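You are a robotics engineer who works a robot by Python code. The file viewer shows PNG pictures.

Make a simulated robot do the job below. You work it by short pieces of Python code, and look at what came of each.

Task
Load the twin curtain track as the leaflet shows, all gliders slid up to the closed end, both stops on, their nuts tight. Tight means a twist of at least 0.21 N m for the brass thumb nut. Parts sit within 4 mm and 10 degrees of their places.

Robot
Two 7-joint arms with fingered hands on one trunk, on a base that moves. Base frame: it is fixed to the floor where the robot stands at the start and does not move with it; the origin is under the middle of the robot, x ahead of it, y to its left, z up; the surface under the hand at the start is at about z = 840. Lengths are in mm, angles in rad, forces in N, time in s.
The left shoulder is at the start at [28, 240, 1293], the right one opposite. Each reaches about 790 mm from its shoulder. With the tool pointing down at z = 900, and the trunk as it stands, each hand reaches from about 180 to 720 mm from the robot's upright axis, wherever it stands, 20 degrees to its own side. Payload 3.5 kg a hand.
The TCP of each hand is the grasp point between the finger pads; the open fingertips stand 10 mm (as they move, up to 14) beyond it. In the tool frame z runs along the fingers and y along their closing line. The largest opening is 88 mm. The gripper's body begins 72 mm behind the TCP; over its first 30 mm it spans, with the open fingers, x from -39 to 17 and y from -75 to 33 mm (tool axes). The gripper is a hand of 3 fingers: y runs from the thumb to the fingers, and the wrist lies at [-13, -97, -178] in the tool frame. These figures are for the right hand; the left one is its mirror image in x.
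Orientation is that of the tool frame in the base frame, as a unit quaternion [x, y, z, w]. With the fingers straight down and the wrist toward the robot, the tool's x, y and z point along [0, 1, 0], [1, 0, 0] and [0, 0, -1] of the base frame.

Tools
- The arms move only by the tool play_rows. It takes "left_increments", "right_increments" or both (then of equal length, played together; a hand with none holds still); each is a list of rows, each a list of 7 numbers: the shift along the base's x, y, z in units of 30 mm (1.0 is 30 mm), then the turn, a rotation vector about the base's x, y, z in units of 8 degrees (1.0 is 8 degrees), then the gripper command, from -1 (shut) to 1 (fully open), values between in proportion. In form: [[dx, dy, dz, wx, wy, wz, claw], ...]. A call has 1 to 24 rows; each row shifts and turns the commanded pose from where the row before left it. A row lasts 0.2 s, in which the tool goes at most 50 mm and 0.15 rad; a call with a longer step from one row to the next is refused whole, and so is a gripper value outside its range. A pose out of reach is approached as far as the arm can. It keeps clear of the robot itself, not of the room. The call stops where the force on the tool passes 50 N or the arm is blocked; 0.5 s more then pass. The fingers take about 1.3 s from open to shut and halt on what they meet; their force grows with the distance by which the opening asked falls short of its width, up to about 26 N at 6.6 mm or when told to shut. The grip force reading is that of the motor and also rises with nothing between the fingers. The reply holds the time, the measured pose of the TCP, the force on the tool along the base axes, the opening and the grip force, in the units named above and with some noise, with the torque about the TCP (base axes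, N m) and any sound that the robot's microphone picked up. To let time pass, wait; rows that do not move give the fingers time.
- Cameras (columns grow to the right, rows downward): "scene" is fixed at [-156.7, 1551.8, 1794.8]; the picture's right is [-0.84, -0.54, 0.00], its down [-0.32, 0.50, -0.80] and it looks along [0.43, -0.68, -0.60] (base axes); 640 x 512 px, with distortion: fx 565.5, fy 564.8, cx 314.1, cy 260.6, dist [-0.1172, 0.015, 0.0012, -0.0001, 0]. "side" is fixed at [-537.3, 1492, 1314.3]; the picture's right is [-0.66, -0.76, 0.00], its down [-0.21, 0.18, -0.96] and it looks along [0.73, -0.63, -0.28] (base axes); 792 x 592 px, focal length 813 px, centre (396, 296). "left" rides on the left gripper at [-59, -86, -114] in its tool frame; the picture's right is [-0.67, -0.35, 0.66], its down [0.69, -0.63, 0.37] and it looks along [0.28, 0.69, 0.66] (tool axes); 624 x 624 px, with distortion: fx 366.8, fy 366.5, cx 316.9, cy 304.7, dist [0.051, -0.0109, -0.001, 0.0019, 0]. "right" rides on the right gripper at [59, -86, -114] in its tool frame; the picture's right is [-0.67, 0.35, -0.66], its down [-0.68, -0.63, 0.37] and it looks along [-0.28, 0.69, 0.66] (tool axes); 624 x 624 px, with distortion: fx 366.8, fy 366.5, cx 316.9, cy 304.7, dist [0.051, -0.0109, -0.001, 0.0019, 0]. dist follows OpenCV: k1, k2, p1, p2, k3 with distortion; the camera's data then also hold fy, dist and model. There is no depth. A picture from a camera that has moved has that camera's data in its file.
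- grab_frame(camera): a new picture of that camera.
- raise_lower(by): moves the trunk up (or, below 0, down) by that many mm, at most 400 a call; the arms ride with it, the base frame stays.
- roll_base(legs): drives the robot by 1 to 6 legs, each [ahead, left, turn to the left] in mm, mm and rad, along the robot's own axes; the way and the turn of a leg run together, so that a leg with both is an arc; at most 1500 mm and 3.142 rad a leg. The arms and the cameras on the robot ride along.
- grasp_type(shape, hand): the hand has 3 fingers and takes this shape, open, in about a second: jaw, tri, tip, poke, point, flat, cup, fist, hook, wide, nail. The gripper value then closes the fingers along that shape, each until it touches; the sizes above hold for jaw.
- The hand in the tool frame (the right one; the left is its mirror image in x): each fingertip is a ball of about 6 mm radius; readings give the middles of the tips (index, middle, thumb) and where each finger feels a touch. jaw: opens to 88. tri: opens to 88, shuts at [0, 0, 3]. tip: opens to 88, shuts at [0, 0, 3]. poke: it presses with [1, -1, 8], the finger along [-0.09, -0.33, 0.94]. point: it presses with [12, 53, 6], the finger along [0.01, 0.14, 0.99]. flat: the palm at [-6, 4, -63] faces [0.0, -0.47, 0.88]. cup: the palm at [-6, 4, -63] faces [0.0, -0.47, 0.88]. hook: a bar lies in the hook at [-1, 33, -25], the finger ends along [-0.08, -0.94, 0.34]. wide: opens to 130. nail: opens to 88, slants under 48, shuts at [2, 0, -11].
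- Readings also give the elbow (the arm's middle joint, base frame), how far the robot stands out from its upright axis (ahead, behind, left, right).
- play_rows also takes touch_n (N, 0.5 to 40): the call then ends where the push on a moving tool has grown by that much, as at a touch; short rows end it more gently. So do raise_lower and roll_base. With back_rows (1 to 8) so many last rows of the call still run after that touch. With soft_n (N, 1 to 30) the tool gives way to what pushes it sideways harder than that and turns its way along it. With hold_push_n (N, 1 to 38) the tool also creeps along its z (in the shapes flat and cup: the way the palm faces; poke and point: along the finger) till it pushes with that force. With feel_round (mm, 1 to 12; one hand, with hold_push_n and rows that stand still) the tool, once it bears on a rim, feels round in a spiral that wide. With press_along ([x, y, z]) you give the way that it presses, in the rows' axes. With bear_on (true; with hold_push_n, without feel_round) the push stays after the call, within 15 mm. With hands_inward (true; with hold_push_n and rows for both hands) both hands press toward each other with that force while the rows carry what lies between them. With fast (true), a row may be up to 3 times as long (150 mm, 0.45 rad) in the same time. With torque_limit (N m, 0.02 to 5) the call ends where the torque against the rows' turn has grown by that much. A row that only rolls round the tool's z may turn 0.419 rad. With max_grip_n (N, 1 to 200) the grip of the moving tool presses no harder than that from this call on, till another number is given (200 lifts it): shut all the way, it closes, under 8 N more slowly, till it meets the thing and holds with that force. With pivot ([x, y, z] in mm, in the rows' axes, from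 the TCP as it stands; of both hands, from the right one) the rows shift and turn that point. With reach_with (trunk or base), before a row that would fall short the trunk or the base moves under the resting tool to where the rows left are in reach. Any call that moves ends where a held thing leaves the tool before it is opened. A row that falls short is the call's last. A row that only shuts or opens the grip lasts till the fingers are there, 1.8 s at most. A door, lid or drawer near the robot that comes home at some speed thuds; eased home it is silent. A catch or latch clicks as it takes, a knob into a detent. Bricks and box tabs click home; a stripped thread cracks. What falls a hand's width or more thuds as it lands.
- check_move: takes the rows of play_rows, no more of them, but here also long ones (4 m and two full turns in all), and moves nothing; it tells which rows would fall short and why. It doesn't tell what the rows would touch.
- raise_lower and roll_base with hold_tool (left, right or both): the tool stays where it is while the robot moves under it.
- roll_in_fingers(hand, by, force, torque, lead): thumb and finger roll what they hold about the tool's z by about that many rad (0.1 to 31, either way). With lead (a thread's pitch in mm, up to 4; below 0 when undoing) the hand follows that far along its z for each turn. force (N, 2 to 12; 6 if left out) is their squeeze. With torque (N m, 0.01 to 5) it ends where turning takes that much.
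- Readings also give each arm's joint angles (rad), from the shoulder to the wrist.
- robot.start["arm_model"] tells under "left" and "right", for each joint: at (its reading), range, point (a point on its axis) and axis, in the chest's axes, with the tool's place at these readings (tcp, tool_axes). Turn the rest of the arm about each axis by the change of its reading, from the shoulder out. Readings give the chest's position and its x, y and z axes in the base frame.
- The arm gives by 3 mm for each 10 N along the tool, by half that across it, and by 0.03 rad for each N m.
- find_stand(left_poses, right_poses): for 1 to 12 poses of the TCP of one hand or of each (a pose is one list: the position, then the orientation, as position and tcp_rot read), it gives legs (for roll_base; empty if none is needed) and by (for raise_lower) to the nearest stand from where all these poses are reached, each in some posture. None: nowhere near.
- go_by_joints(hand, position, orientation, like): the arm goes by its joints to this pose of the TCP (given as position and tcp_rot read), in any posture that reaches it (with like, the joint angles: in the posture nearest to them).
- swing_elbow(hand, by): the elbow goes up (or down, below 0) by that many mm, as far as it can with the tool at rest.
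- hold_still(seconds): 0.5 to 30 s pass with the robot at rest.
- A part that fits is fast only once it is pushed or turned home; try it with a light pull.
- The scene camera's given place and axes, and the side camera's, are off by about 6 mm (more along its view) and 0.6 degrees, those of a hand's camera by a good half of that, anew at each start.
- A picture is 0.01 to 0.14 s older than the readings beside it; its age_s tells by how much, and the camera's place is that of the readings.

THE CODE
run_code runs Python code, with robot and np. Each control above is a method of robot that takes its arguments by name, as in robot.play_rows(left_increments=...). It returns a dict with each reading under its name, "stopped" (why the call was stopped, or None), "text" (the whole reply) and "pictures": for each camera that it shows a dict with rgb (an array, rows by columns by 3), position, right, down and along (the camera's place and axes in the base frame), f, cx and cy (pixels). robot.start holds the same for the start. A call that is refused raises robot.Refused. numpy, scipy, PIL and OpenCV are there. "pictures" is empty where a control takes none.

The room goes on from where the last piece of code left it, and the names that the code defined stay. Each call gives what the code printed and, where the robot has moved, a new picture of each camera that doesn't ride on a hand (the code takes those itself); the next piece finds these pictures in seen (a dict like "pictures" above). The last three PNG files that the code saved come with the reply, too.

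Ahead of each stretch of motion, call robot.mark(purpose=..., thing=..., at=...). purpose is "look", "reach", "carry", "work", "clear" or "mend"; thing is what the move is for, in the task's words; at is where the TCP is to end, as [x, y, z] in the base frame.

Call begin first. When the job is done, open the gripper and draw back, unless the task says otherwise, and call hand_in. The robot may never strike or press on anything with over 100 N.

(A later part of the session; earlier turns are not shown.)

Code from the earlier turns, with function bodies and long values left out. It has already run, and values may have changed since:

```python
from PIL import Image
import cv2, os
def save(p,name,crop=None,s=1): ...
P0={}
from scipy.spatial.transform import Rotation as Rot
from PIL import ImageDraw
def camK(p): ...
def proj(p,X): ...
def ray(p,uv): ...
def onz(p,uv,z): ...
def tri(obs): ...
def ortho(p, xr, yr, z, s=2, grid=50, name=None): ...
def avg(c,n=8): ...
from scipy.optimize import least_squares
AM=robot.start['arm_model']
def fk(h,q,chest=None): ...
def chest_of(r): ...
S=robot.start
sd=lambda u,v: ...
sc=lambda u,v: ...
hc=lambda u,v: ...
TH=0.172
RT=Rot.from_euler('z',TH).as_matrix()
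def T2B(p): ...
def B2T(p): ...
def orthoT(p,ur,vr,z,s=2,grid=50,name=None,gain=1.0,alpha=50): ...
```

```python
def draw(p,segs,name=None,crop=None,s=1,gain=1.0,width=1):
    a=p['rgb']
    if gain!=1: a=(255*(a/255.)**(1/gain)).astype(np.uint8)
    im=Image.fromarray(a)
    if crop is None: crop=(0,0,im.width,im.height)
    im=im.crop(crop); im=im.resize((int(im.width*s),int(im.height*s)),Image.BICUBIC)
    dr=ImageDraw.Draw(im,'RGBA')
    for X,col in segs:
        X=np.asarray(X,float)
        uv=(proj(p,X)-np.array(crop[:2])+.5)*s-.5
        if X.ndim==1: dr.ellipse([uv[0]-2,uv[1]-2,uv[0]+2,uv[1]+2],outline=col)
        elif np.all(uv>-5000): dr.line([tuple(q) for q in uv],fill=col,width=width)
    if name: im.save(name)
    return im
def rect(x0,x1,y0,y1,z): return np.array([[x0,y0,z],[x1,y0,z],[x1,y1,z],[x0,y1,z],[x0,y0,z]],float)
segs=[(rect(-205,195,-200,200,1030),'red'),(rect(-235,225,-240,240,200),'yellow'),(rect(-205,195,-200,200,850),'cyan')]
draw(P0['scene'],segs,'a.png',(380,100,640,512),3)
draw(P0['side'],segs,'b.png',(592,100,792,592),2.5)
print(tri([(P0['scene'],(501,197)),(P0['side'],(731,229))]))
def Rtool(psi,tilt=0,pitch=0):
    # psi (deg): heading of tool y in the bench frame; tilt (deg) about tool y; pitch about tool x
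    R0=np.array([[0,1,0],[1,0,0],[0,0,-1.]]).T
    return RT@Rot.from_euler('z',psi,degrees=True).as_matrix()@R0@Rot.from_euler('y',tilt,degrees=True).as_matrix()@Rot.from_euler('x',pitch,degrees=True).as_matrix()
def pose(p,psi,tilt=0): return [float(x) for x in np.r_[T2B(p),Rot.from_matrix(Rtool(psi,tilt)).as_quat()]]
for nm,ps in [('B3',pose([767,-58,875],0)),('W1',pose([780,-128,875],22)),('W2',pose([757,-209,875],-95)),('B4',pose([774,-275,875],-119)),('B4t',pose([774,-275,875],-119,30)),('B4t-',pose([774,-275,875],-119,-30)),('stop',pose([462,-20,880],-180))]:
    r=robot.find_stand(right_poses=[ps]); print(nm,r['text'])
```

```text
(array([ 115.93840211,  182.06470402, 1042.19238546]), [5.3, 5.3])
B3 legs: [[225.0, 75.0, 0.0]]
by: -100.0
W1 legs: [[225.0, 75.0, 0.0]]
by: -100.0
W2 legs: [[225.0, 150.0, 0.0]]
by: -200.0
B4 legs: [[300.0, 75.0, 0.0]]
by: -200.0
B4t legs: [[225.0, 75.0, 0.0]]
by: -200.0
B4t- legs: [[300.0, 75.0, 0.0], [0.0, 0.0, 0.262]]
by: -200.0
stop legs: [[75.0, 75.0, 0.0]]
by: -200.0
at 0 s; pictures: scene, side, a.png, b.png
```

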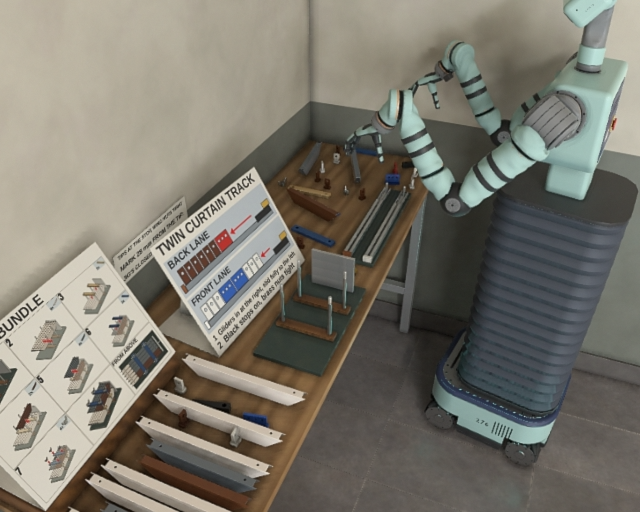

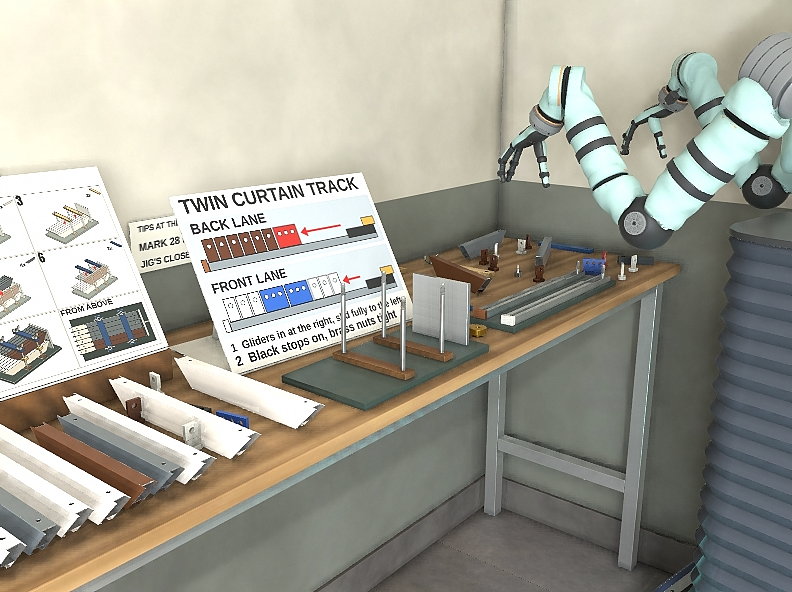

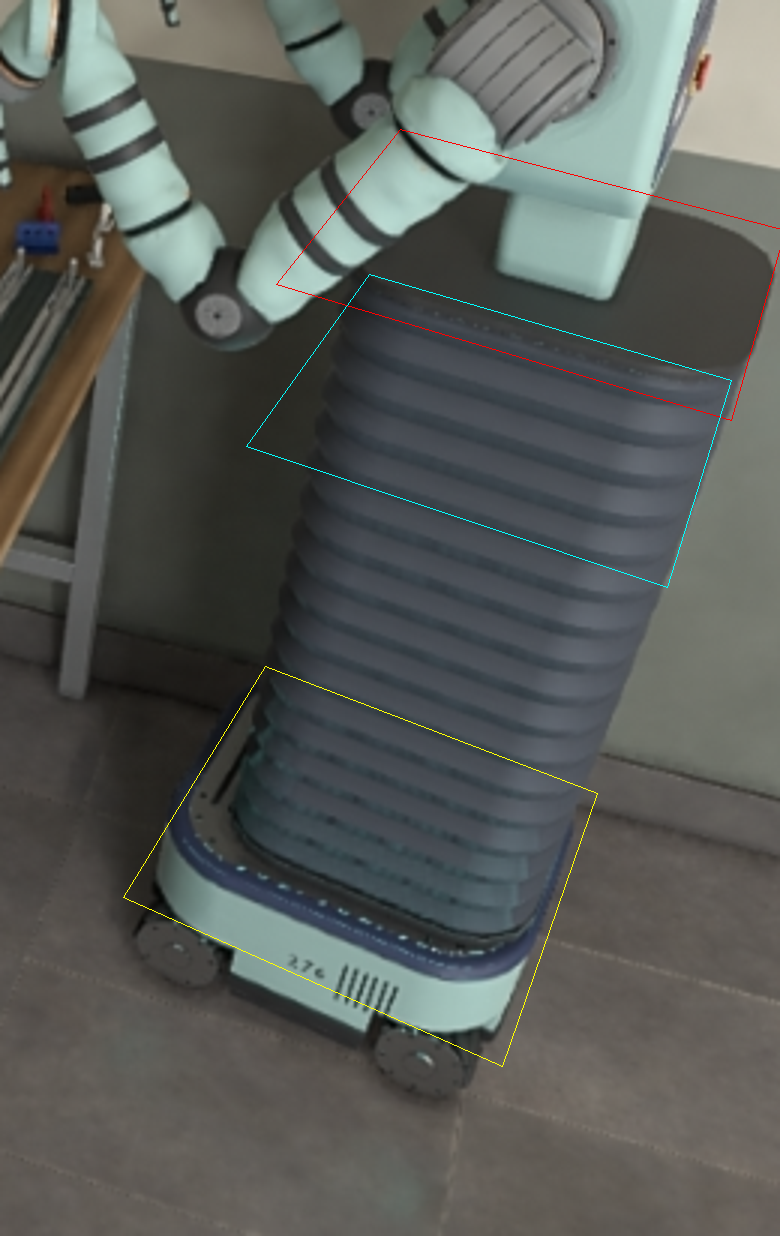

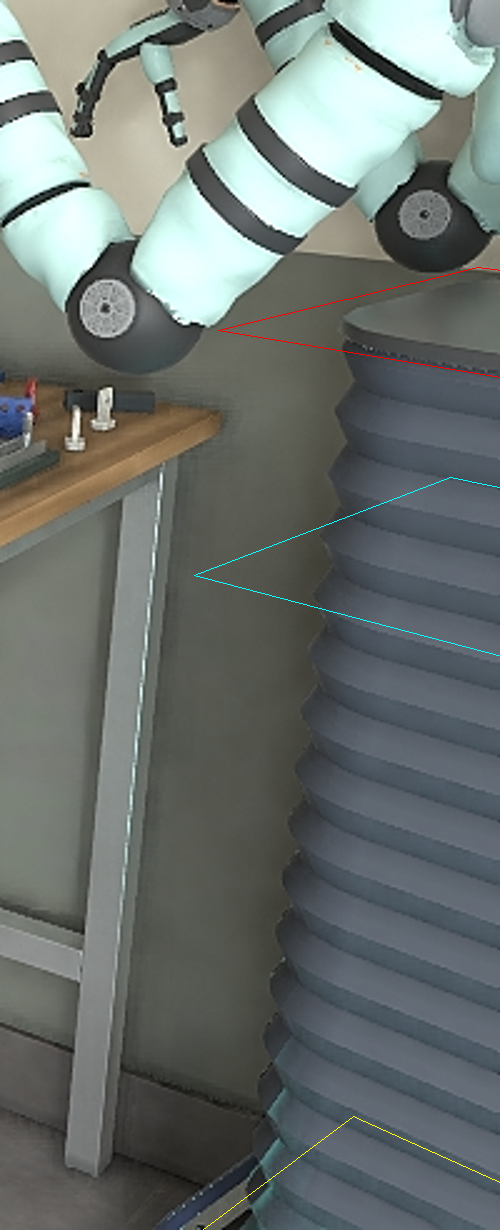

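```python
ortho(P0['scene'],(-350,350),(-350,350),1035,1.5,50,'a.png')
rng=np.random.default_rng(0)
def chest_at(ub,vb,hd=0,dz=0):
    c0,C0=chest_of(S); b=np.array([-5,-1.5,0])
    Rz=Rot.from_euler('z',TH+hd).as_matrix()
    return T2B([ub,vb,0])+Rz@(c0-b)+np.array([0,0,dz]), Rz@C0
def ik(h,p,R,chest,q0,w=0.02):
    lo,hi=np.array(AM[h]['range']).T
    q0=np.clip(q0,lo+1e-3,hi-1e-3)
    def f(q):
        t,Rt,_=fk(h,q,chest)
        return np.r_[t-p,200*Rot.from_matrix(Rt@R.T).as_rotvec(),w*(q-q0)*10]
    s=least_squares(f,q0,bounds=(lo,hi),max_nfev=60)
    return s.x,np.linalg.norm(s.fun[:6])
def ikT(h,pT,psi,tilt,chest,q0=None,pitch=0):
    if q0 is None: q0=np.array(S[h+'_joint angles'])
    q,e=ik(h,T2B(pT),Rtool(psi,tilt,pitch),chest,q0)
    pts=B2T(fk(h,q,chest)[2])
    return q,e,pts
tests=[('pocketB',[522,10,888],0,0),('pocketF',[462,10,888],0,0),('B1',[585,-2,875],-25,0),('B2',[717,-22,875],84,0),('B2',[717,-22,875],-96,0),('B3',[767,-58,875],0,0),('W1',[780,-128,875],22,0),('W2',[757,-209,875],-95,0),('W2',[757,-209,875],-95,25),('W2',[757,-209,875],-95,-25),('B4',[774,-275,875],-119,0),('B4',[774,-275,875],-119,30),('B4',[774,-275,875],-119,-30),('B4',[774,-275,875],-29,0),('Bl1',[520,-136,875],-70,0),('W3',[465,-222,875],0,0),('St',[490,-295,856],-57,0),('StP',[462,-20,880],-180,0)]
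for st in [(215,60,0,-100)]:
    ch=chest_at(*st); print(st)
    for nm,p,psi,tl in tests:
        q,e,pts=ikT('right',p,psi,tl,ch)
        print(nm,psi,tl,'err',round(e,1),q.round(2),'elb',pts[3].round(0),'wr',pts[5].round(0))
```

```text
(215, 60, 0, -100)
pocketB 0 0 err 0.0 [ 0.06  0.04 -0.76  2.33  0.44 -2.31  1.43] elb [ 270. -169.  890.] wr [ 425.   -3. 1066.]
pocketF 0 0 err 0.0 [-0.08  0.08 -0.94  2.46  0.33 -2.36  1.5 ] elb [ 224. -179.  888.] wr [ 365.   -3. 1066.]
B1 -25 0 err 0.0 [ 0.13 -0.17 -0.6   2.06  0.17 -2.29  1.6 ] elb [ 291. -110.  900.] wr [ 492.   27. 1053.]
B2 84 0 err 0.0 [ 0.68 -0.03  0.12  1.35  1.4  -2.23 -0.38] elb [ 447. -146.  967.] wr [ 719. -120. 1053.]
B2 -96 0 err 0.0 [ 0.9  -0.4   0.17  0.98  0.2  -2.7   2.96] elb [ 449.  -30. 1019.] wr [ 714.   76. 1053.]
B3 0 0 err 0.0 [ 0.56 -0.01 -0.13  1.56  0.44 -1.74  0.82] elb [ 417. -153.  944.] wr [ 670.  -71. 1053.]
W1 22 0 err 0.0 [ 0.57  0.09  0.11  1.5   0.79 -1.71  0.22] elb [ 427. -188.  950.] wr [ 695. -176. 1053.]
W2 -95 0 err 0.0 [ 0.83 -0.13  0.35  1.14 -0.07 -2.33  2.31] elb [ 471. -113.  997.] wr [ 753. -111. 1053.]
W2 -95 25 err 0.0 [ 0.54 -0.14  0.12  1.51 -0.2  -2.    2.34] elb [ 407. -122.  942.] wr [ 679. -105. 1031.]
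W2 -95 -25 err 5.3 [ 1.3   0.06  1.    0.2  -0.52 -2.27  2.35] elb [ 547. -145. 1122.] wr [ 822. -119. 1044.]
B4 -119 0 err 0.0 [ 1.07  0.06  0.59  0.66 -0.07 -2.34  2.71] elb [ 524. -157. 1063.] wr [ 810. -184. 1053.]
B4 -119 30 err 0.0 [ 0.74 -0.16  0.43  1.22 -0.48 -1.95  2.64] elb [ 451. -114.  978.] wr [ 734. -142. 1023.]
B4 -119 -30 err 47.8 [ 1.31  0.22  1.38  0.2  -0.66 -2.34  2.56] elb [ 549. -198. 1130.] wr [ 827. -220. 1060.]
B4 -29 0 err 0.0 [ 0.52  0.22  0.16  1.54  0.43 -1.76  0.98] elb [ 416. -230.  947.] wr [ 683. -239. 1053.]
Bl1 -70 0 err 0.0 [-0.1  -0.3  -0.37  2.25 -0.1  -2.48  1.93] elb [230. -78. 905.] wr [ 475.  -49. 1053.]
W3 0 0 err 28.3 [-0.44  0.66  0.    2.51  0.91 -1.55  0.87] elb [ 129. -357.  970.] wr [ 389. -256. 1037.]
St -57 0 err 0.0 [-0.25 -0.08  0.15  2.45  0.24 -2.05  1.28] elb [ 184. -158.  893.] wr [ 427. -221. 1034.]
StP -180 0 err 210.4 [-1.14 -0.4  -0.84  2.51 -0.23 -1.78  3.  ] elb [  28.   -5. 1041.] wr [ 313.  -36. 1034.]
at 0 s; pictures: a.png
```

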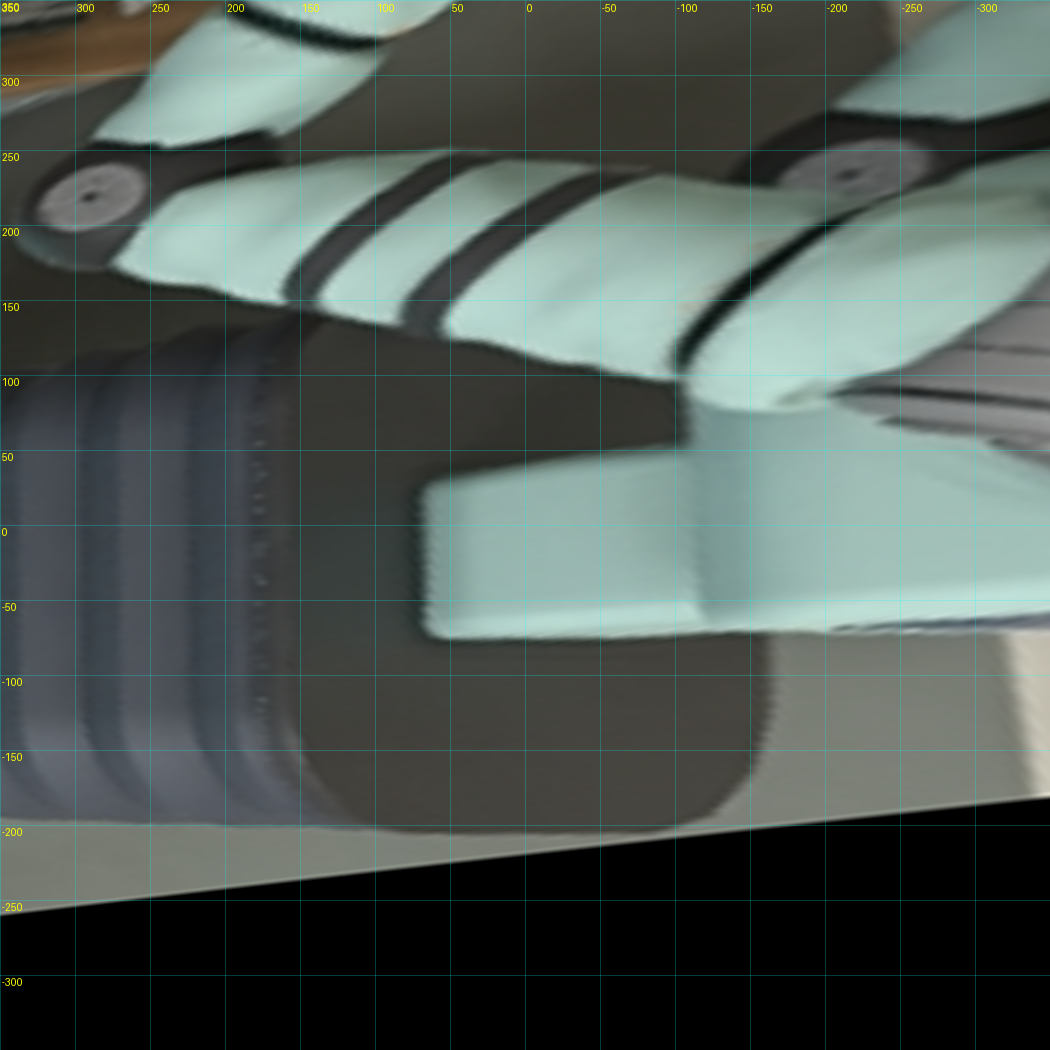

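```python
for nm,a,b in [('leaf TR',(254,167),(361,173)),('leaf BL',(219,355),(232,374)),('leaf TL',(152,241),(169,196)),('plate TR',(354.5,258),(469.5,283)),('plate TL',(312,249),(413,273)),('rod',(345,271.5),(443,283)),('rod2',(331,296),(404,296)),('rod3',(298.7,260.5),(383,271))]:
    X,e=tri([(P0['scene'],a),(P0['side'],b)]); print(nm,B2T(X).round(0),e)
print('leaf BR',B2T(onz(P0['scene'],(305,260),847)), 'B5',B2T(onz(P0['scene'],sc(305,700),850)),B2T(onz(P0['scene'],sc(297,645),884)))
print('walls',B2T(tri([(P0['scene'],(311,101)),(P0['side'],(499,181)),(P0['right'],hc(603,272))])[0]))
R_=[pose([522,10,888],0),pose([462,10,888],0),pose([585,-2,875],-25),pose([717,-22,875],84),pose([767,-58,875],0),pose([780,-128,875],22),pose([757,-209,875],-95,20),pose([774,-275,875],-119,20)]
L_=[pose([522,10,888],0),pose([665,321,875],0)]
print(robot.find_stand(right_poses=R_,left_poses=L_)['text'])
print(robot.find_stand(right_poses=R_)['text'])
print(robot.find_stand(right_poses=R_[:6])['text'])
print(robot.find_stand(left_poses=[pose([522,10,888],0),pose([462,10,888],0),pose([630,998,875],0)])['text'])
```

```text
leaf TR [ 768.  390. 1112.] [0.1, 0.1]
leaf BL [659. 812. 856.] [3.3, 3.3]
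leaf TL [ 809.  791. 1116.] [7.5, 7.5]
plate TR [452. 479. 965.] [0.1, 0.1]
plate TL [564. 486. 966.] [1.0, 1.0]
rod [448. 560. 983.] [0.2, 0.2]
rod2 [446. 659. 984.] [1.1, 1.1]
rod3 [564. 567. 985.] [0.7, 0.7]
leaf BR [626.07225302 388.04237788 847.        ] B5 [663.25388894 335.45295984 850.        ] [665.24307882 339.18980787 884.        ]
walls [ 924.69541071 -359.68276591 1004.48265448]
legs: [[150.0, 0.0, 0.0], [0.0, 0.0, 0.262]]
by: -200.0
legs: [[150.0, 0.0, 0.0], [0.0, 0.0, 0.262]]
by: -200.0
legs: [[150.0, 0.0, 0.0], [0.0, 0.0, 0.262]]
by: -200.0
legs: [[150.0, 525.0, 0.0], [0.0, 0.0, -1.047]]
by: -200.0
at 0 s; pictures: scene, side
```

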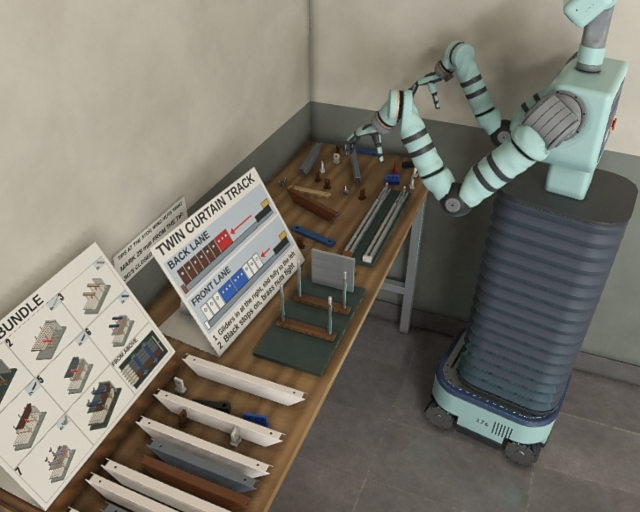

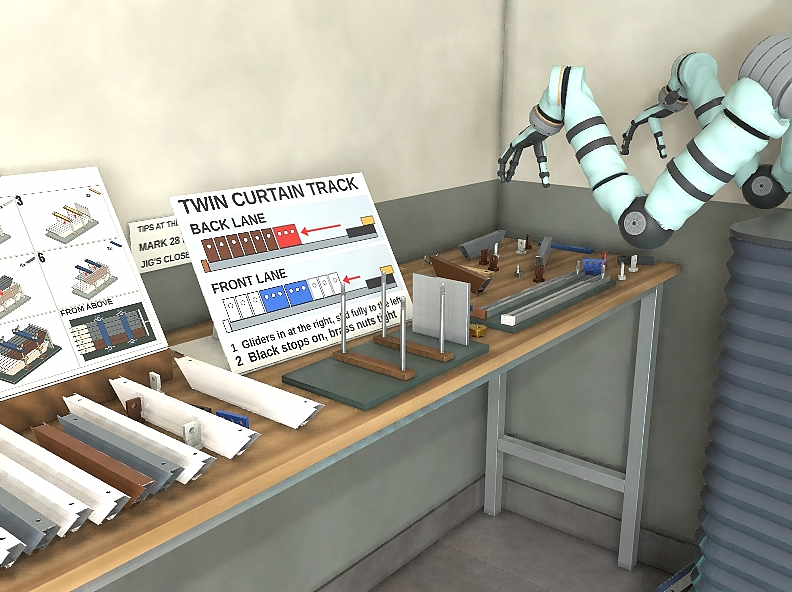

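```python
def rod(a,t):
    K=np.array([[0,-a[2],a[1]],[a[2],0,-a[0]],[-a[1],a[0],0]]); return np.eye(3)+np.sin(t)*K+(1-np.cos(t))*K@K
_AM={h:(np.array(AM[h]['axis'])/np.linalg.norm(AM[h]['axis'],axis=1)[:,None],np.array(AM[h]['point']),np.array(AM[h]['at']),np.array(AM[h]['tcp']),np.array(AM[h]['tool_axes']).T,np.array(AM[h]['range'])) for h in AM}
def fkj(h,q,chest):
    A,Pp,at,tcp,TA,_=_AM[h]; R=chest[1].copy(); t=chest[0].copy(); pts=np.zeros((7,3)); ax=np.zeros((7,3))
    for i in range(7):
        pts[i]=R@Pp[i]+t; ax[i]=R@A[i]; Ri=rod(A[i],q[i]-at[i]); t=R@(Pp[i]-Ri@Pp[i])+t; R=R@Ri
    p=R@tcp+t
    J=np.vstack([np.cross(ax,p-pts).T,200*ax.T])
    return p,R@TA,pts,J
def ikf(h,p,R,chest,q0,n=40):
    lo,hi=_AM[h][5].T; q=np.array(q0,float)
    for i in range(n):
        t,Rt,pts,J=fkj(h,q,chest); e=np.r_[p-t,200*Rot.from_matrix(R@Rt.T).as_rotvec()]
        if np.linalg.norm(e)<0.3: break
        free=np.ones(7,bool)
        for k in range(3):
            Jf=J*free; dq=Jf.T@np.linalg.solve(Jf@Jf.T+25*np.eye(6),e)
            b=((q+dq<lo)|(q+dq>hi))&free
            if not b.any(): break
            free&=~b
        m=np.abs(dq).max(); q=np.clip(q+dq*min(1,0.25/max(m,1e-9)),lo,hi)
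    return q,np.linalg.norm(e),pts
def sd_rbox(P,c,hs,r,ztop):
    d=np.abs(P[:,:2]-c)-(np.array(hs)-r); dxy=np.linalg.norm(np.maximum(d,0),axis=1)+np.minimum(d.max(1),0)-r
    dz=P[:,2]-ztop
    return np.hypot(np.maximum(dxy,0),np.maximum(dz,0))+np.minimum(np.maximum(dxy,dz),0)
def clear(Sh,E,W,st):
    ub,vb,hd,dz=st; ts=np.linspace(0,1,7)[:,None]
    P=np.vstack([Sh+(E-Sh)*(0.4+0.6*ts),E+(W-E)*ts]); rad=np.r_[np.full(7,50),np.linspace(48,38,7)]
    Pr=(P-np.array([ub,vb,0]))@Rot.from_euler('z',hd).as_matrix()
    col=(sd_rbox(Pr,np.array([-18,0]),(185,168),70,1035+dz)-rad).min()
    tab=(np.hypot(np.maximum(402-P[:,0],0),np.maximum(P[:,2]-890,0))-rad).min()
    wall=(P[:,1]+358-rad).min()
    return col,tab,wall
def best_geo(h,pT,psi,tilt,st):
    ub,vb,hd,dz=st; sg=1 if h=='left' else -1
    Sh=np.array([ub,vb,0])+Rot.from_euler('z',hd).apply([34,240*sg,1294+dz]); R=RT.T@Rtool(psi,tilt)
    W=np.array(pT)+R@np.array([13*sg,-97,-178]); hax=R@np.array([0,.622,.783])
    d=np.linalg.norm(W-Sh)
    if d>583 or d<200: return -99,None,d
    n=(W-Sh)/d; a=(303**2-288**2+d*d)/(2*d); r=np.sqrt(303**2-a*a)
    dn=np.array([0,0,-1.]); dn-=n*(dn@n); dn/=np.linalg.norm(dn); out=np.cross(n,dn)*sg
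    best=(-99,None,d)
    for ph in np.radians(np.arange(-30,100,10)):
        E=Sh+a*n+r*(np.cos(ph)*dn+np.sin(ph)*out)
        if np.degrees(np.arccos((W-E)@hax/288))>118: continue
        c=clear(Sh,E,W,st)
        if min(c)>best[0]: best=(min(c),(round(np.degrees(ph)),np.round(c),E.round()),d)
    return best
TS=[('right','pB',[522,10,888],0,0),('right','pF',[462,10,888],0,0),('right','B1',[585,-2,875],-25,0),('right','B2',[717,-22,875],84,0),('right','B3',[767,-58,875],0,0),('right','W1',[780,-128,875],22,0),('right','W2',[757,-209,875],-95,20),('right','B4',[774,-275,875],-119,20),('left','pB',[522,10,888],0,0),('left','B5',[665,337,875],0,0)]
res=[]
for ub in (150,175,200):
  for vb in (40,80,120,160):
    for hd in (-0.17,0,0.17):
      for dz in (0,-40,-80,-120):
        st=(ub,vb,hd,dz); b=[best_geo(h,p,ps,tl,st)[0] for h,nm,p,ps,tl in TS]
        res.append((min(b),st,np.round(b)))
res.sort(key=lambda x:-x[0])
for r in res[:14]: print(r)
```

```text
(np.float64(69.57589787758991), (150, 160, 0.17, -80), array([ 85.,  78.,  70., 107.,  84.,  81.,  89., 110., 113., 125.]))
(np.float64(63.27692861079621), (175, 160, 0, -80), array([ 76.,  63.,  71., 115.,  90.,  89.,  96., 110., 104., 125.]))
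(np.float64(62.75752919687435), (200, 160, 0, -80), array([ 68.,  63.,  65.,  98.,  80.,  75.,  84., 110.,  90., 125.]))
(np.float64(59.92250895680195), (150, 120, 0.17, -80), array([ 69.,  61.,  60.,  89.,  81.,  69.,  79., 110., 107., 125.]))
(np.float64(57.67997457977631), (175, 160, 0, -120), array([ 58.,  82.,  59.,  93.,  81.,  70.,  82., 110., 137., 125.]))
(np.float64(57.01986924439231), (175, 120, 0.17, -80), array([ 60.,  60.,  57.,  75.,  69.,  59.,  66.,  96.,  93., 125.]))
(np.float64(54.141828824043664), (150, 160, 0.17, -40), array([ 77.,  54.,  88., 123., 110., 105., 110., 110.,  85., 125.]))
(np.float64(52.83583704739382), (200, 120, 0, -80), array([ 53.,  54.,  57.,  83.,  71.,  59.,  69., 105.,  87., 125.]))
(np.float64(48.80433373745161), (200, 120, 0.17, -80), array([ 49.,  73.,  59.,  63.,  58.,  51.,  54.,  79.,  81., 125.]))
(np.float64(46.584873140557576), (150, 80, 0.17, -80), array([ 47.,  57.,  57.,  82.,  66.,  60.,  71., 107., 108., 125.]))
(np.float64(45.796655836354894), (175, 120, 0, -80), array([ 59.,  46.,  62., 100.,  84.,  72.,  83., 110., 101., 125.]))
(np.float64(45.384720686118804), (175, 120, 0, -120), array([ 45.,  60.,  56.,  84.,  64.,  57.,  67., 106., 134., 125.]))
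(np.float64(45.34251436495667), (175, 160, 0.17, -40), array([ 67.,  45.,  80., 107.,  98.,  95.,  99., 110.,  68., 125.]))
(np.float64(44.20506712691849), (175, 80, 0, -80), array([ 44.,  51.,  57.,  89.,  74.,  67.,  80., 110., 101., 125.]))
at 0 s; pictures: none, as the robot has not moved
```

```python
LAST=dict(S); LOG=[]
def upd(r):
    for k,v in r.items():
        if k!='pictures': LAST[k]=v
    LOG.append({k:v for k,v in r.items() if k!='pictures'})
    return r
def cur(h): return np.array(LAST[h+'_position']),Rot.from_quat(LAST[h+'_tcp_rot']).as_matrix()
def angs(R):
    M=Rtool(0).T@R
    Rt=RT.T@R; psi=np.degrees(np.arctan2(Rt[1,1],Rt[0,1])); M=Rtool(psi).T@R
    rv=np.degrees(Rot.from_matrix(M).as_rotvec()); return round(psi,1),round(rv[1],1),round(rv[0],1)
def show(hs=('left','right')):
    if isinstance(hs,str): hs=[hs]
    print('t',LAST['time_s'],'stopped',LAST['stopped'],'base',B2T(list(LAST['robot x, y, heading'][:2])+[0])[:2].round(1),round(LAST['robot x, y, heading'][2]-TH,3),'chest z',LAST['chest position'][2])
    for h in hs:
        p,R=cur(h)
        print(h,B2T(p).round(1),angs(R),'F',B2T(LAST[h+'_ft_force']).round(1),'w',LAST[h+'_width'],'g',LAST[h+'_grasp_force'],'elb',B2T(LAST[h+'_elbow']).round(),'q',LAST[h+'_joint angles'])
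def mark(purpose,thing,pT): robot.mark(purpose=purpose,thing=thing,at=[round(float(x),1) for x in T2B(pT)])
def base_leg(ub,vb,hd=0):
    x,y,a=LAST['robot x, y, heading']; d=T2B([ub,vb,0])-np.array([x,y,0]); ph=TH+hd-a
    v=Rot.from_euler('z',-(a+ph/2)).apply(d)/np.sinc(ph/2/np.pi)
    return [float(v[0]),float(v[1]),float(ph)]
mark('reach','brown glider',[678,17,1035])
leg=base_leg(180,150); print(leg)
r=upd(robot.roll_base(legs=[leg],hold_tool='left')); print(r['text']); show()
PIC={}
def snap(h,tag):
    p=robot.grab_frame(camera=h)['pictures'][h]
    if h in('left','right'): p['tcp'],p['R']=cur(h); p['hand']=h; p['tips']=np.array(LAST[h+'_fingertips'])
    PIC[tag]=p; return p
for h in ['left','right']:
    P0[h]['tcp']=np.array(S[h+'_position']);P0[h]['R']=Rot.from_quat(S[h+'_tcp_rot']).as_matrix();P0[h]['hand']=h;PIC[h[0]+'0']=P0[h]
save(snap('right','r1'),'a.png',None,1.5); save(snap('left','l1'),'b.png',None,1.5)
```

```text
[171.69204794702335, 166.26457450153111, 0.173]
time_s: 4.1
left_position: [493.2, 264.9, 1090.1]
left_tcp_rot: [0.706, 0.708, 0.002, 0.0]
left_ft_force: [0.0, -0.2, -0.3]
left_wrist_torque: [-0.03, -0.02, 0.0]
left_width: 87.7
left_grasp_force: 0.1
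left_shape: jaw
left_fingertips: [[-4.8, 48.8, 2.0], [9.0, 50.2, 2.9], [-0.1, -50.2, 1.2]]
left_joint angles: [0.456, -0.127, -0.106, 2.244, 0.979, -2.7, 1.197]
left_elbow: [238.4, 296.2, 1031.5]
right_position: [591.3, 6.3, 1115.4]
right_tcp_rot: [0.673, 0.739, 0.0, -0.001]
right_ft_force: [0.4, -0.1, 0.2]
right_wrist_torque: [0.0, 0.01, 0.02]
right_width: 87.7
right_grasp_force: 0.1
right_shape: jaw
right_fingertips: [[4.8, 48.8, 1.5], [-8.8, 49.6, 3.4], [-0.4, -50.0, 1.3]]
right_joint angles: [0.686, -0.145, 0.033, 1.96, 0.777, -2.524, 1.073]
right_elbow: [321.6, -56.9, 1068.9]
trunk travel left (down, up): [-365.0, 90.0]
robot x, y, heading: [86.8, 94.5, 0.098]
stands out: [556.0, 262.0, 306.0, 311.0]
chest position: [66.4, 91.9, 1290.0]
chest axes: [[0.9953, 0.0933, -0.0244], [-0.0933, 0.9956, 0.0004], [0.0243, 0.0018, 0.9997]]
cut short: leg 1
t 4.1 stopped None base [101.7  78.2] -0.074 chest z 1290.0
left [ 531.3  176.6 1090.1] (np.float64(-9.7), np.float64(0.2), np.float64(-0.2)) F [-0.  -0.2 -0.3] w 87.7 g 0.1 elb [ 286.  251. 1032.] q [0.456, -0.127, -0.106, 2.244, 0.979, -2.7, 1.197]
right [ 583.7  -95.  1115.4] (np.float64(-4.5), np.float64(0.1), np.float64(0.1)) F [ 0.4 -0.2  0.2] w 87.7 g 0.1 elb [ 307. -111. 1069.] q [0.686, -0.145, 0.033, 1.96, 0.777, -2.524, 1.073]
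at 4 s; pictures: scene, side, a.png, b.png
```

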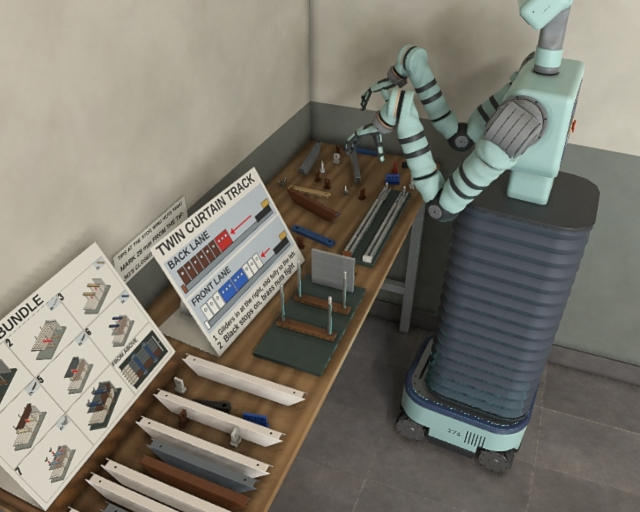

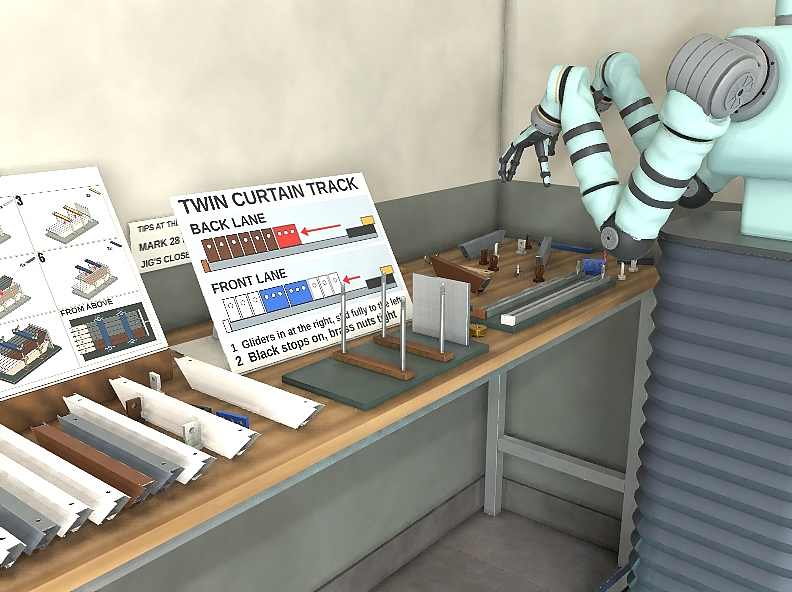

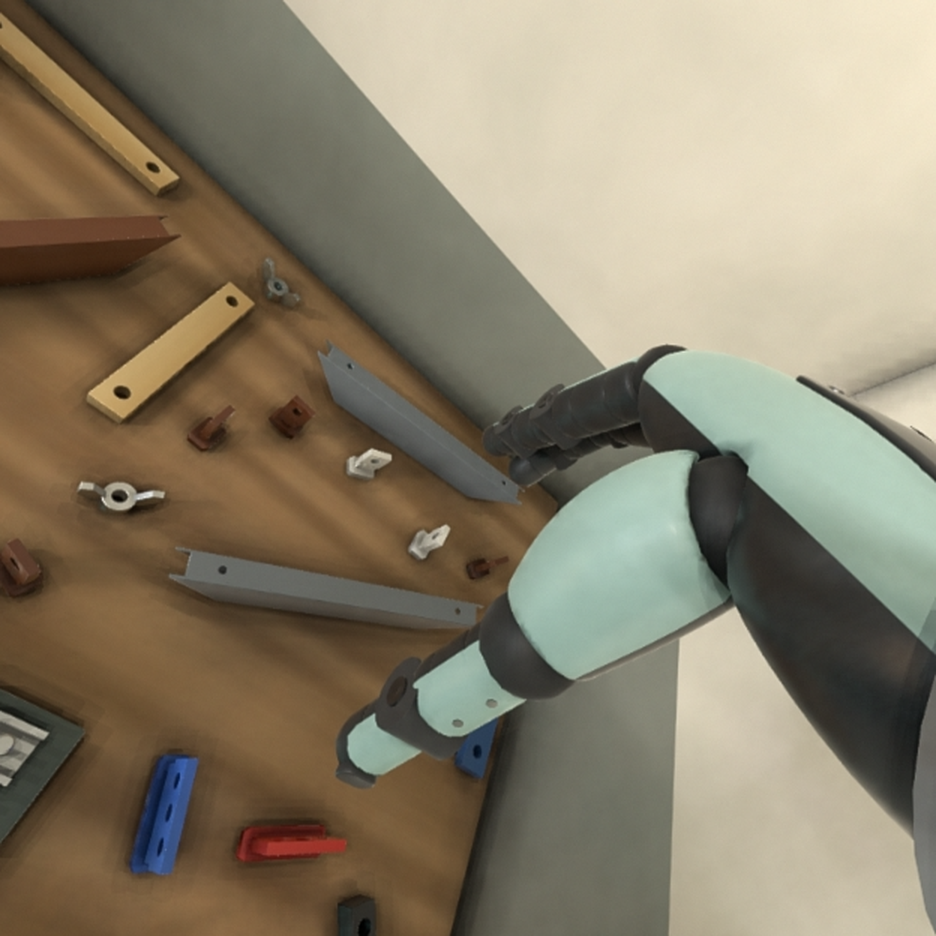

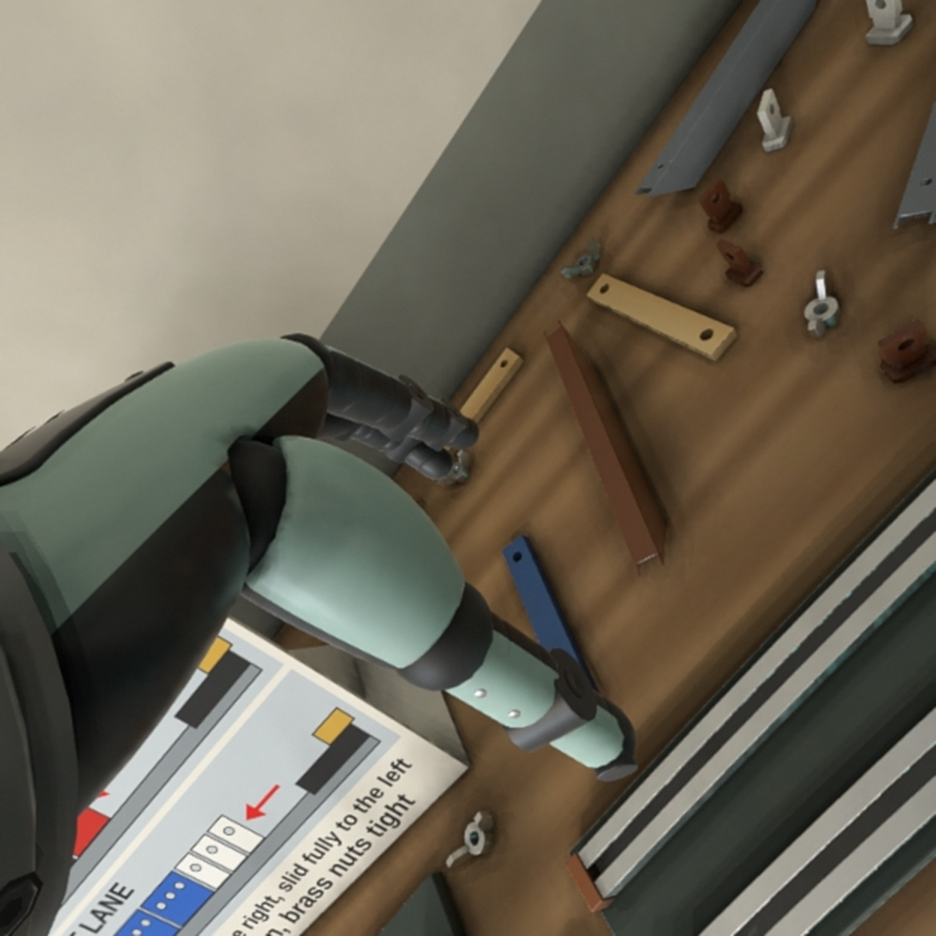

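```python
from scipy.spatial.transform import Slerp
from scipy.ndimage import gaussian_filter1d
GRIP={'left':1.0,'right':1.0}
def gw(w): return float(np.clip(w/88*2-1,-1,1))
def plan(h,wps,vmax=36,wmax=0.125,blend=25,nmin=1,start=None,ease=True):
    # wps: list of (pT, R_base or None, grip or None); returns sampled poses
    p0,R0=cur(h) if start is None else start
    Ps=[p0];Rs=[R0];Gs=[GRIP[h]]
    for w in wps:
        Ps.append(T2B(w[0])); Rs.append(Rs[-1] if w[1] is None else w[1]); Gs.append(Gs[-1] if len(w)<3 or w[2] is None else w[2])
    Ps=np.array(Ps); RR=Rot.from_matrix(np.array(Rs))
    L=[max(np.linalg.norm(Ps[i+1]-Ps[i])/vmax,(RR[i+1]*RR[i].inv()).magnitude()/wmax,1e-3) for i in range(len(wps))]
    s=np.r_[0,np.cumsum(L)]; N=400; ss=np.linspace(0,s[-1],N)
    P=np.stack([np.interp(ss,s,Ps[:,k]) for k in range(3)],1)
    if len(wps)>1 and blend>0:
        sig=blend/vmax/s[-1]*N; pad=min(N-1,int(4*sig)+1)
        Pp=np.vstack([2*P[0]-P[pad:0:-1],P,2*P[-1]-P[-2:-pad-2:-1]]); P=gaussian_filter1d(Pp,sig,axis=0,mode='nearest')[pad:-pad]
    return dict(s=s,ss=ss,P=P,sl=Slerp(s,RR),G=np.array(Gs),T=s[-1],ease=ease,n=max(nmin,int(np.ceil(s[-1]+(1.0 if ease and s[-1]>1.5 else 0)))))
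def rows_of(pl,n=None):
    n=n or pl['n']
    w=np.ones(n)
    if pl['ease'] and n>=3: w[0]=w[-1]=0.5
    t=np.r_[0,np.cumsum(w)]/w.sum()*pl['T']; t=np.clip(t,0,pl['T'])
    P=np.stack([np.interp(t,pl['ss'],pl['P'][:,k]) for k in range(3)],1); R=pl['sl'](t); G=np.interp(t,pl['s'],pl['G'])
    rows=[list(map(float,np.r_[(P[i+1]-P[i])/30,(R[i+1]*R[i].inv()).as_rotvec()/np.radians(8),G[i+1]])) for i in range(n)]
    return rows,P,R
def mk(left=None,right=None,**kw):
    pls={h:plan(h,w,**kw) for h,w in (('left',left),('right',right)) if w}
    n=max(p['n'] for p in pls.values())
    return {h+'_increments':rows_of(p,n)[0] for h,p in pls.items()}
def chk(left=None,right=None,**kw):
    a=mk(left,right,**kw); n=len(list(a.values())[0])
    if n>24:
        a=mk(left,right,vmax=kw.get('vmax',36)*n/22,wmax=0.125*n/22)
    print('check',n,robot.check_move(**a)['text'])
def go(left=None,right=None,pk={},hold=0,quiet=False,**kw):
    a=mk(left,right,**pk); n=len(list(a.values())[0])
    for k in a: a[k]+=[[0,0,0,0,0,0,a[k][-1][6]]]*hold
    n+=hold; nc=int(np.ceil(n/24)); sz=int(np.ceil(n/nc))
    for i in range(0,n,sz):
        r=upd(robot.play_rows(**{k:v[i:i+sz] for k,v in a.items()},**kw))
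        for k in a: GRIP[k.split('_')[0]]=a[k][min(i+sz,n)-1][6]
        ex=[l for l in r['text'].split('\n') if not any(l.startswith(x) for x in ('time_s','left_','right_','trunk travel','robot x','stands out','chest '))]
        if ex: print('>>',ex)
        if r['stopped']: break
    if not quiet: show([k.split('_')[0] for k in a])
    return r
R0=Rtool(0)
chk(right=[([560,-20,960],Rtool(-25)),([585,-2,875],None),([585,-2,930],None),([522,10,930],R0),([522,10,888],None),([522,70,888],None)])
chk(left=[([620,320,980],R0),([665,335,875],None),([665,335,950],None)])
chk(left=[([522,10,950],R0),([522,10,888],None),([522,70,888],None)],right=[([600,-200,1050],None)])
chk(right=[([462,10,950],R0),([462,10,888],None),([462,70,888],None)],left=[([600,320,1000],None)])
chk(right=[([465,-222,950],R0),([465,-222,875],None)])
```

```text
check 17 every row is in reach
right fingertips at the last pose, as now bent (base frame): [[549.0, 172.0, 888.0], [552.0, 158.0, 887.0], [452.0, 150.0, 889.0]]
check 12 every row is in reach
left fingertips at the last pose, as now bent (base frame): [[645.0, 449.0, 949.0], [644.0, 463.0, 948.0], [547.0, 437.0, 950.0]]
check 11 every row is in reach
left fingertips at the last pose, as now bent (base frame): [[549.0, 163.0, 887.0], [548.0, 177.0, 886.0], [451.0, 151.0, 888.0]]
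right fingertips at the last pose, as now bent (base frame): [[673.0, -85.0, 1050.0], [675.0, -99.0, 1049.0], [575.0, -99.0, 1051.0]]
check 11 every row is in reach
left fingertips at the last pose, as now bent (base frame): [[583.0, 414.0, 999.0], [584.0, 428.0, 998.0], [484.0, 419.0, 1000.0]]
right fingertips at the last pose, as now bent (base frame): [[490.0, 161.0, 887.0], [493.0, 148.0, 886.0], [393.0, 139.0, 888.0]]
check 10 every row is in reach
right fingertips at the last pose, as now bent (base frame): [[543.0, -126.0, 874.0], [546.0, -139.0, 873.0], [446.0, -148.0, 875.0]]
at 4 s; pictures: scene, side
```

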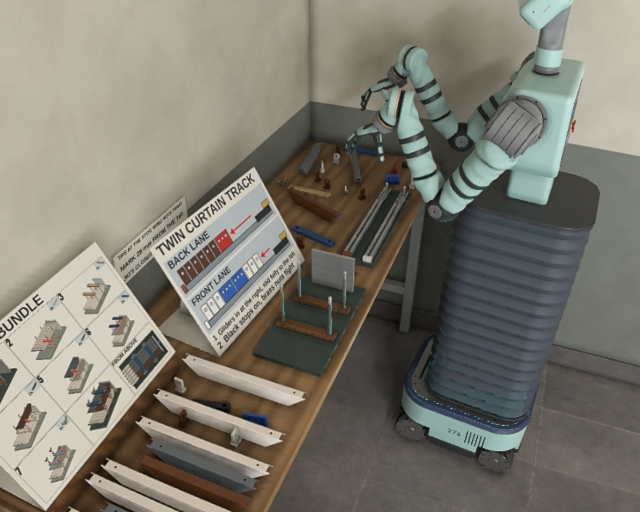

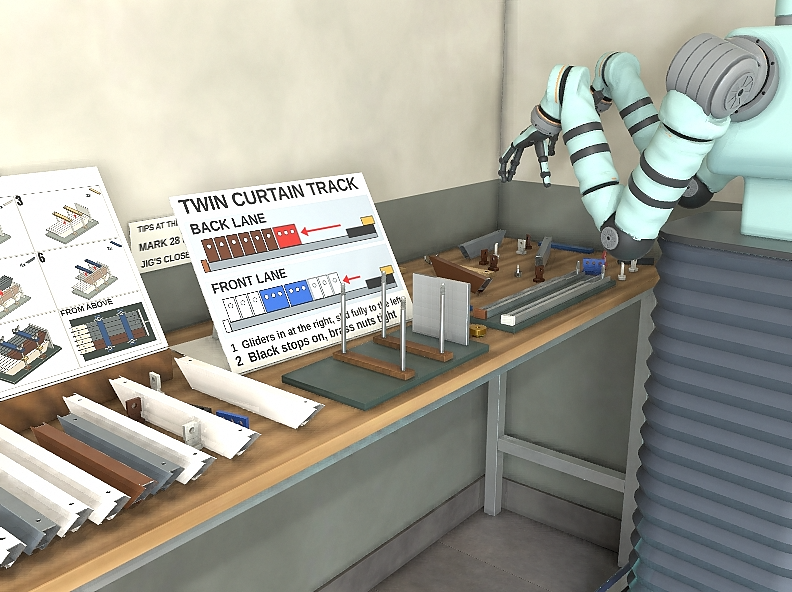

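```python
def side_by(ims,name):
    W=sum(i.width for i in ims); H=max(i.height for i in ims); o=Image.new('RGB',(W,H)); x=0
    for i in ims: o.paste(i,(x,0)); x+=i.width
    o.save(name)
side_by([orthoT(PIC[t],(550,620),(-35,35),884,10,10,None,1.6) for t in ('r1','l0')],'a.png')
orthoT(PIC['r1'],(440,850),(-380,60),884,3,20,'b.png',1.3)
```

```text
at 4 s; pictures: a.png, b.png
```

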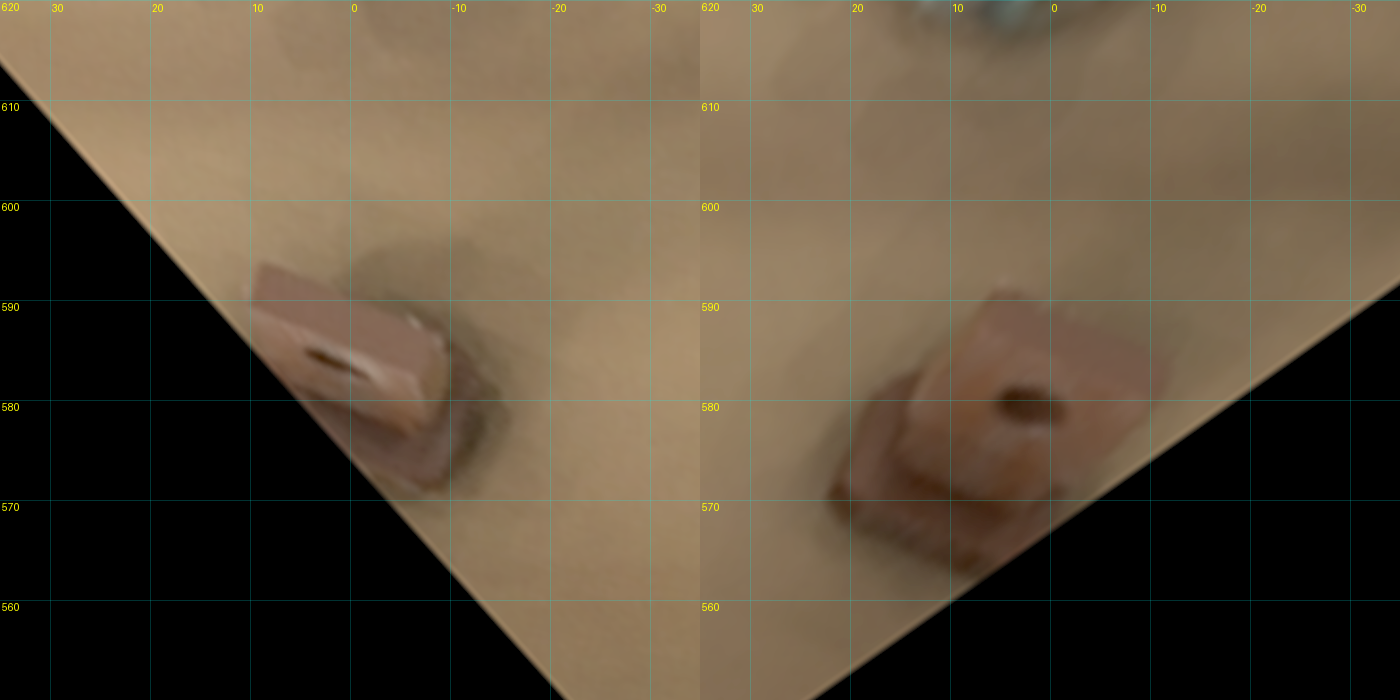

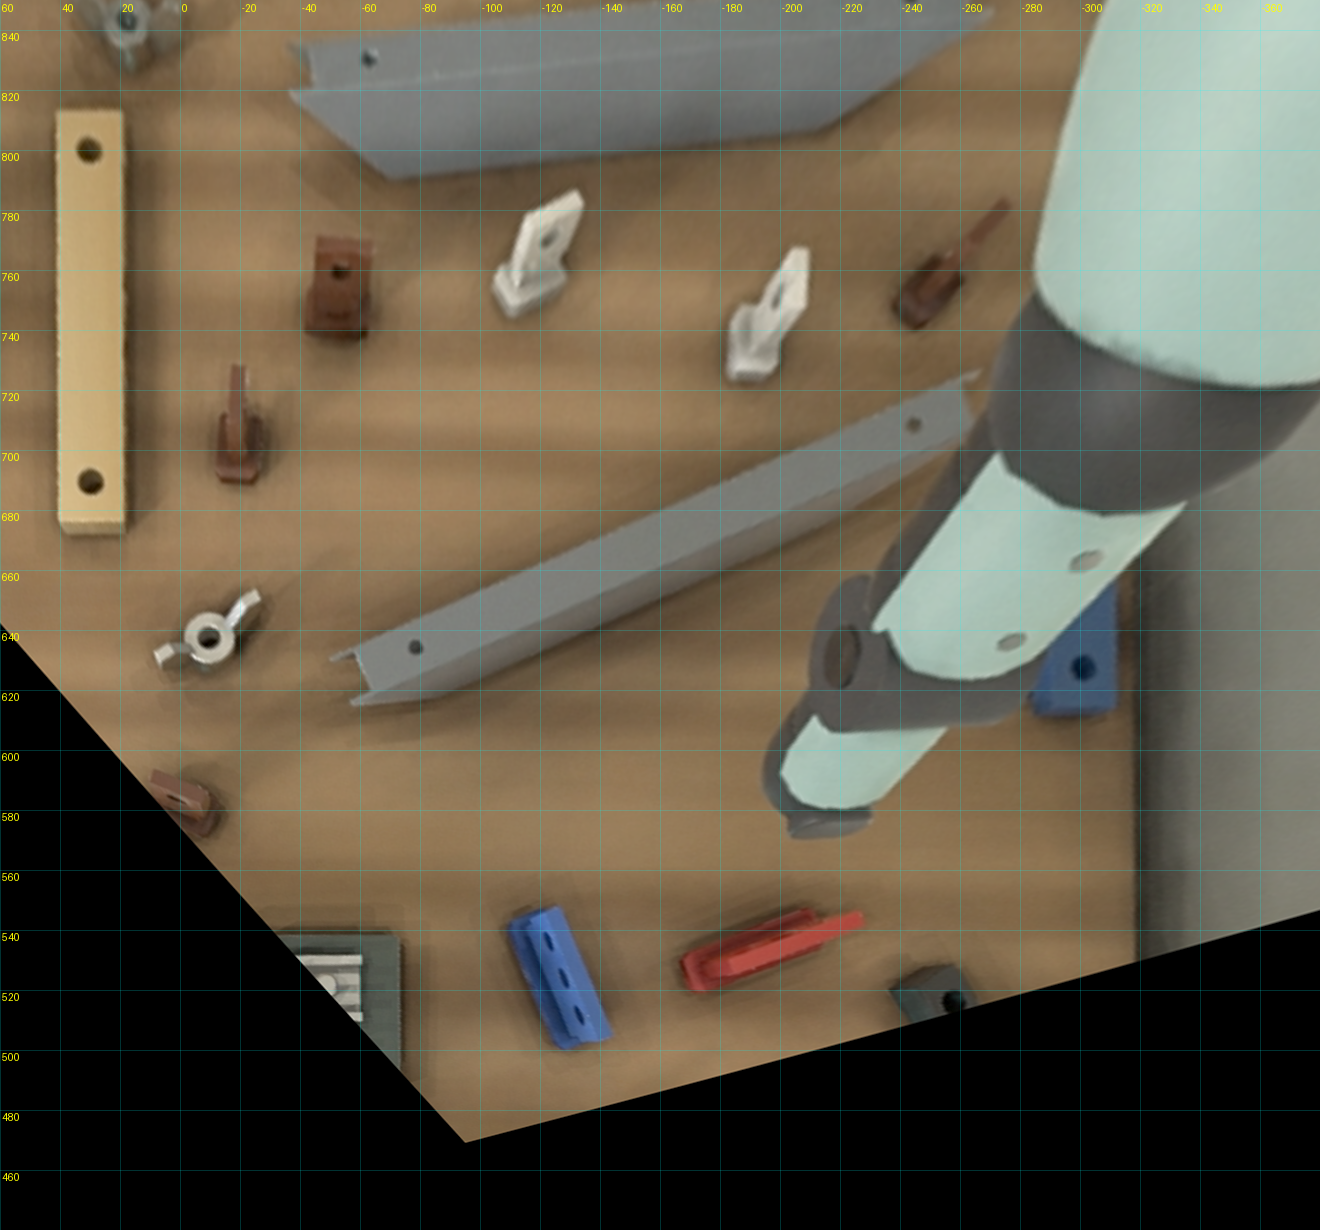

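```python
mark('reach','brown gliders',[550,-8,975])
r=go(right=[([550,-8,975],Rtool(-15),gw(34))],left=[([575,318,1015],Rtool(0),gw(34))])
print(LAST['right_fingertips'],LAST['left_fingertips'])
save(snap('right','r2'),'a.png',None,2); save(snap('left','l2'),'b.png',None,2)
```

```text
>> ["left joints allow a turn about the tool's z of: [5.061, -1.396]", "right joints allow a turn about the tool's z of: [0.524, -5.585]"]
t 6.3 stopped None base [101.7  78.2] -0.074 chest z 1289.5
left [ 572.1  320.7 1016.5] (np.float64(-0.0), np.float64(-0.1), np.float64(0.1)) F [ 0.1  0.2 -0.3] w 33.7 g 0.0 elb [ 258.  426. 1032.] q [0.276, 0.431, -0.03, 2.1, 0.986, -2.049, 1.051]
right [549.3  -7.7 976.9] (np.float64(-14.8), np.float64(0.1), np.float64(0.2)) F [0.  0.1 0.1] w 32.8 g 0.1 elb [ 286. -205. 1048.] q [0.579, 0.216, -0.705, 1.843, 0.745, -2.178, 1.785]
[[5.1, 23.0, 4.5], [-9.1, 21.8, 4.0], [-0.4, -22.5, 2.9]] [[-5.2, 23.2, 4.1], [8.3, 23.4, 3.5], [0.3, -23.6, 1.7]]
at 6 s; pictures: scene, side, a.png, b.png
```

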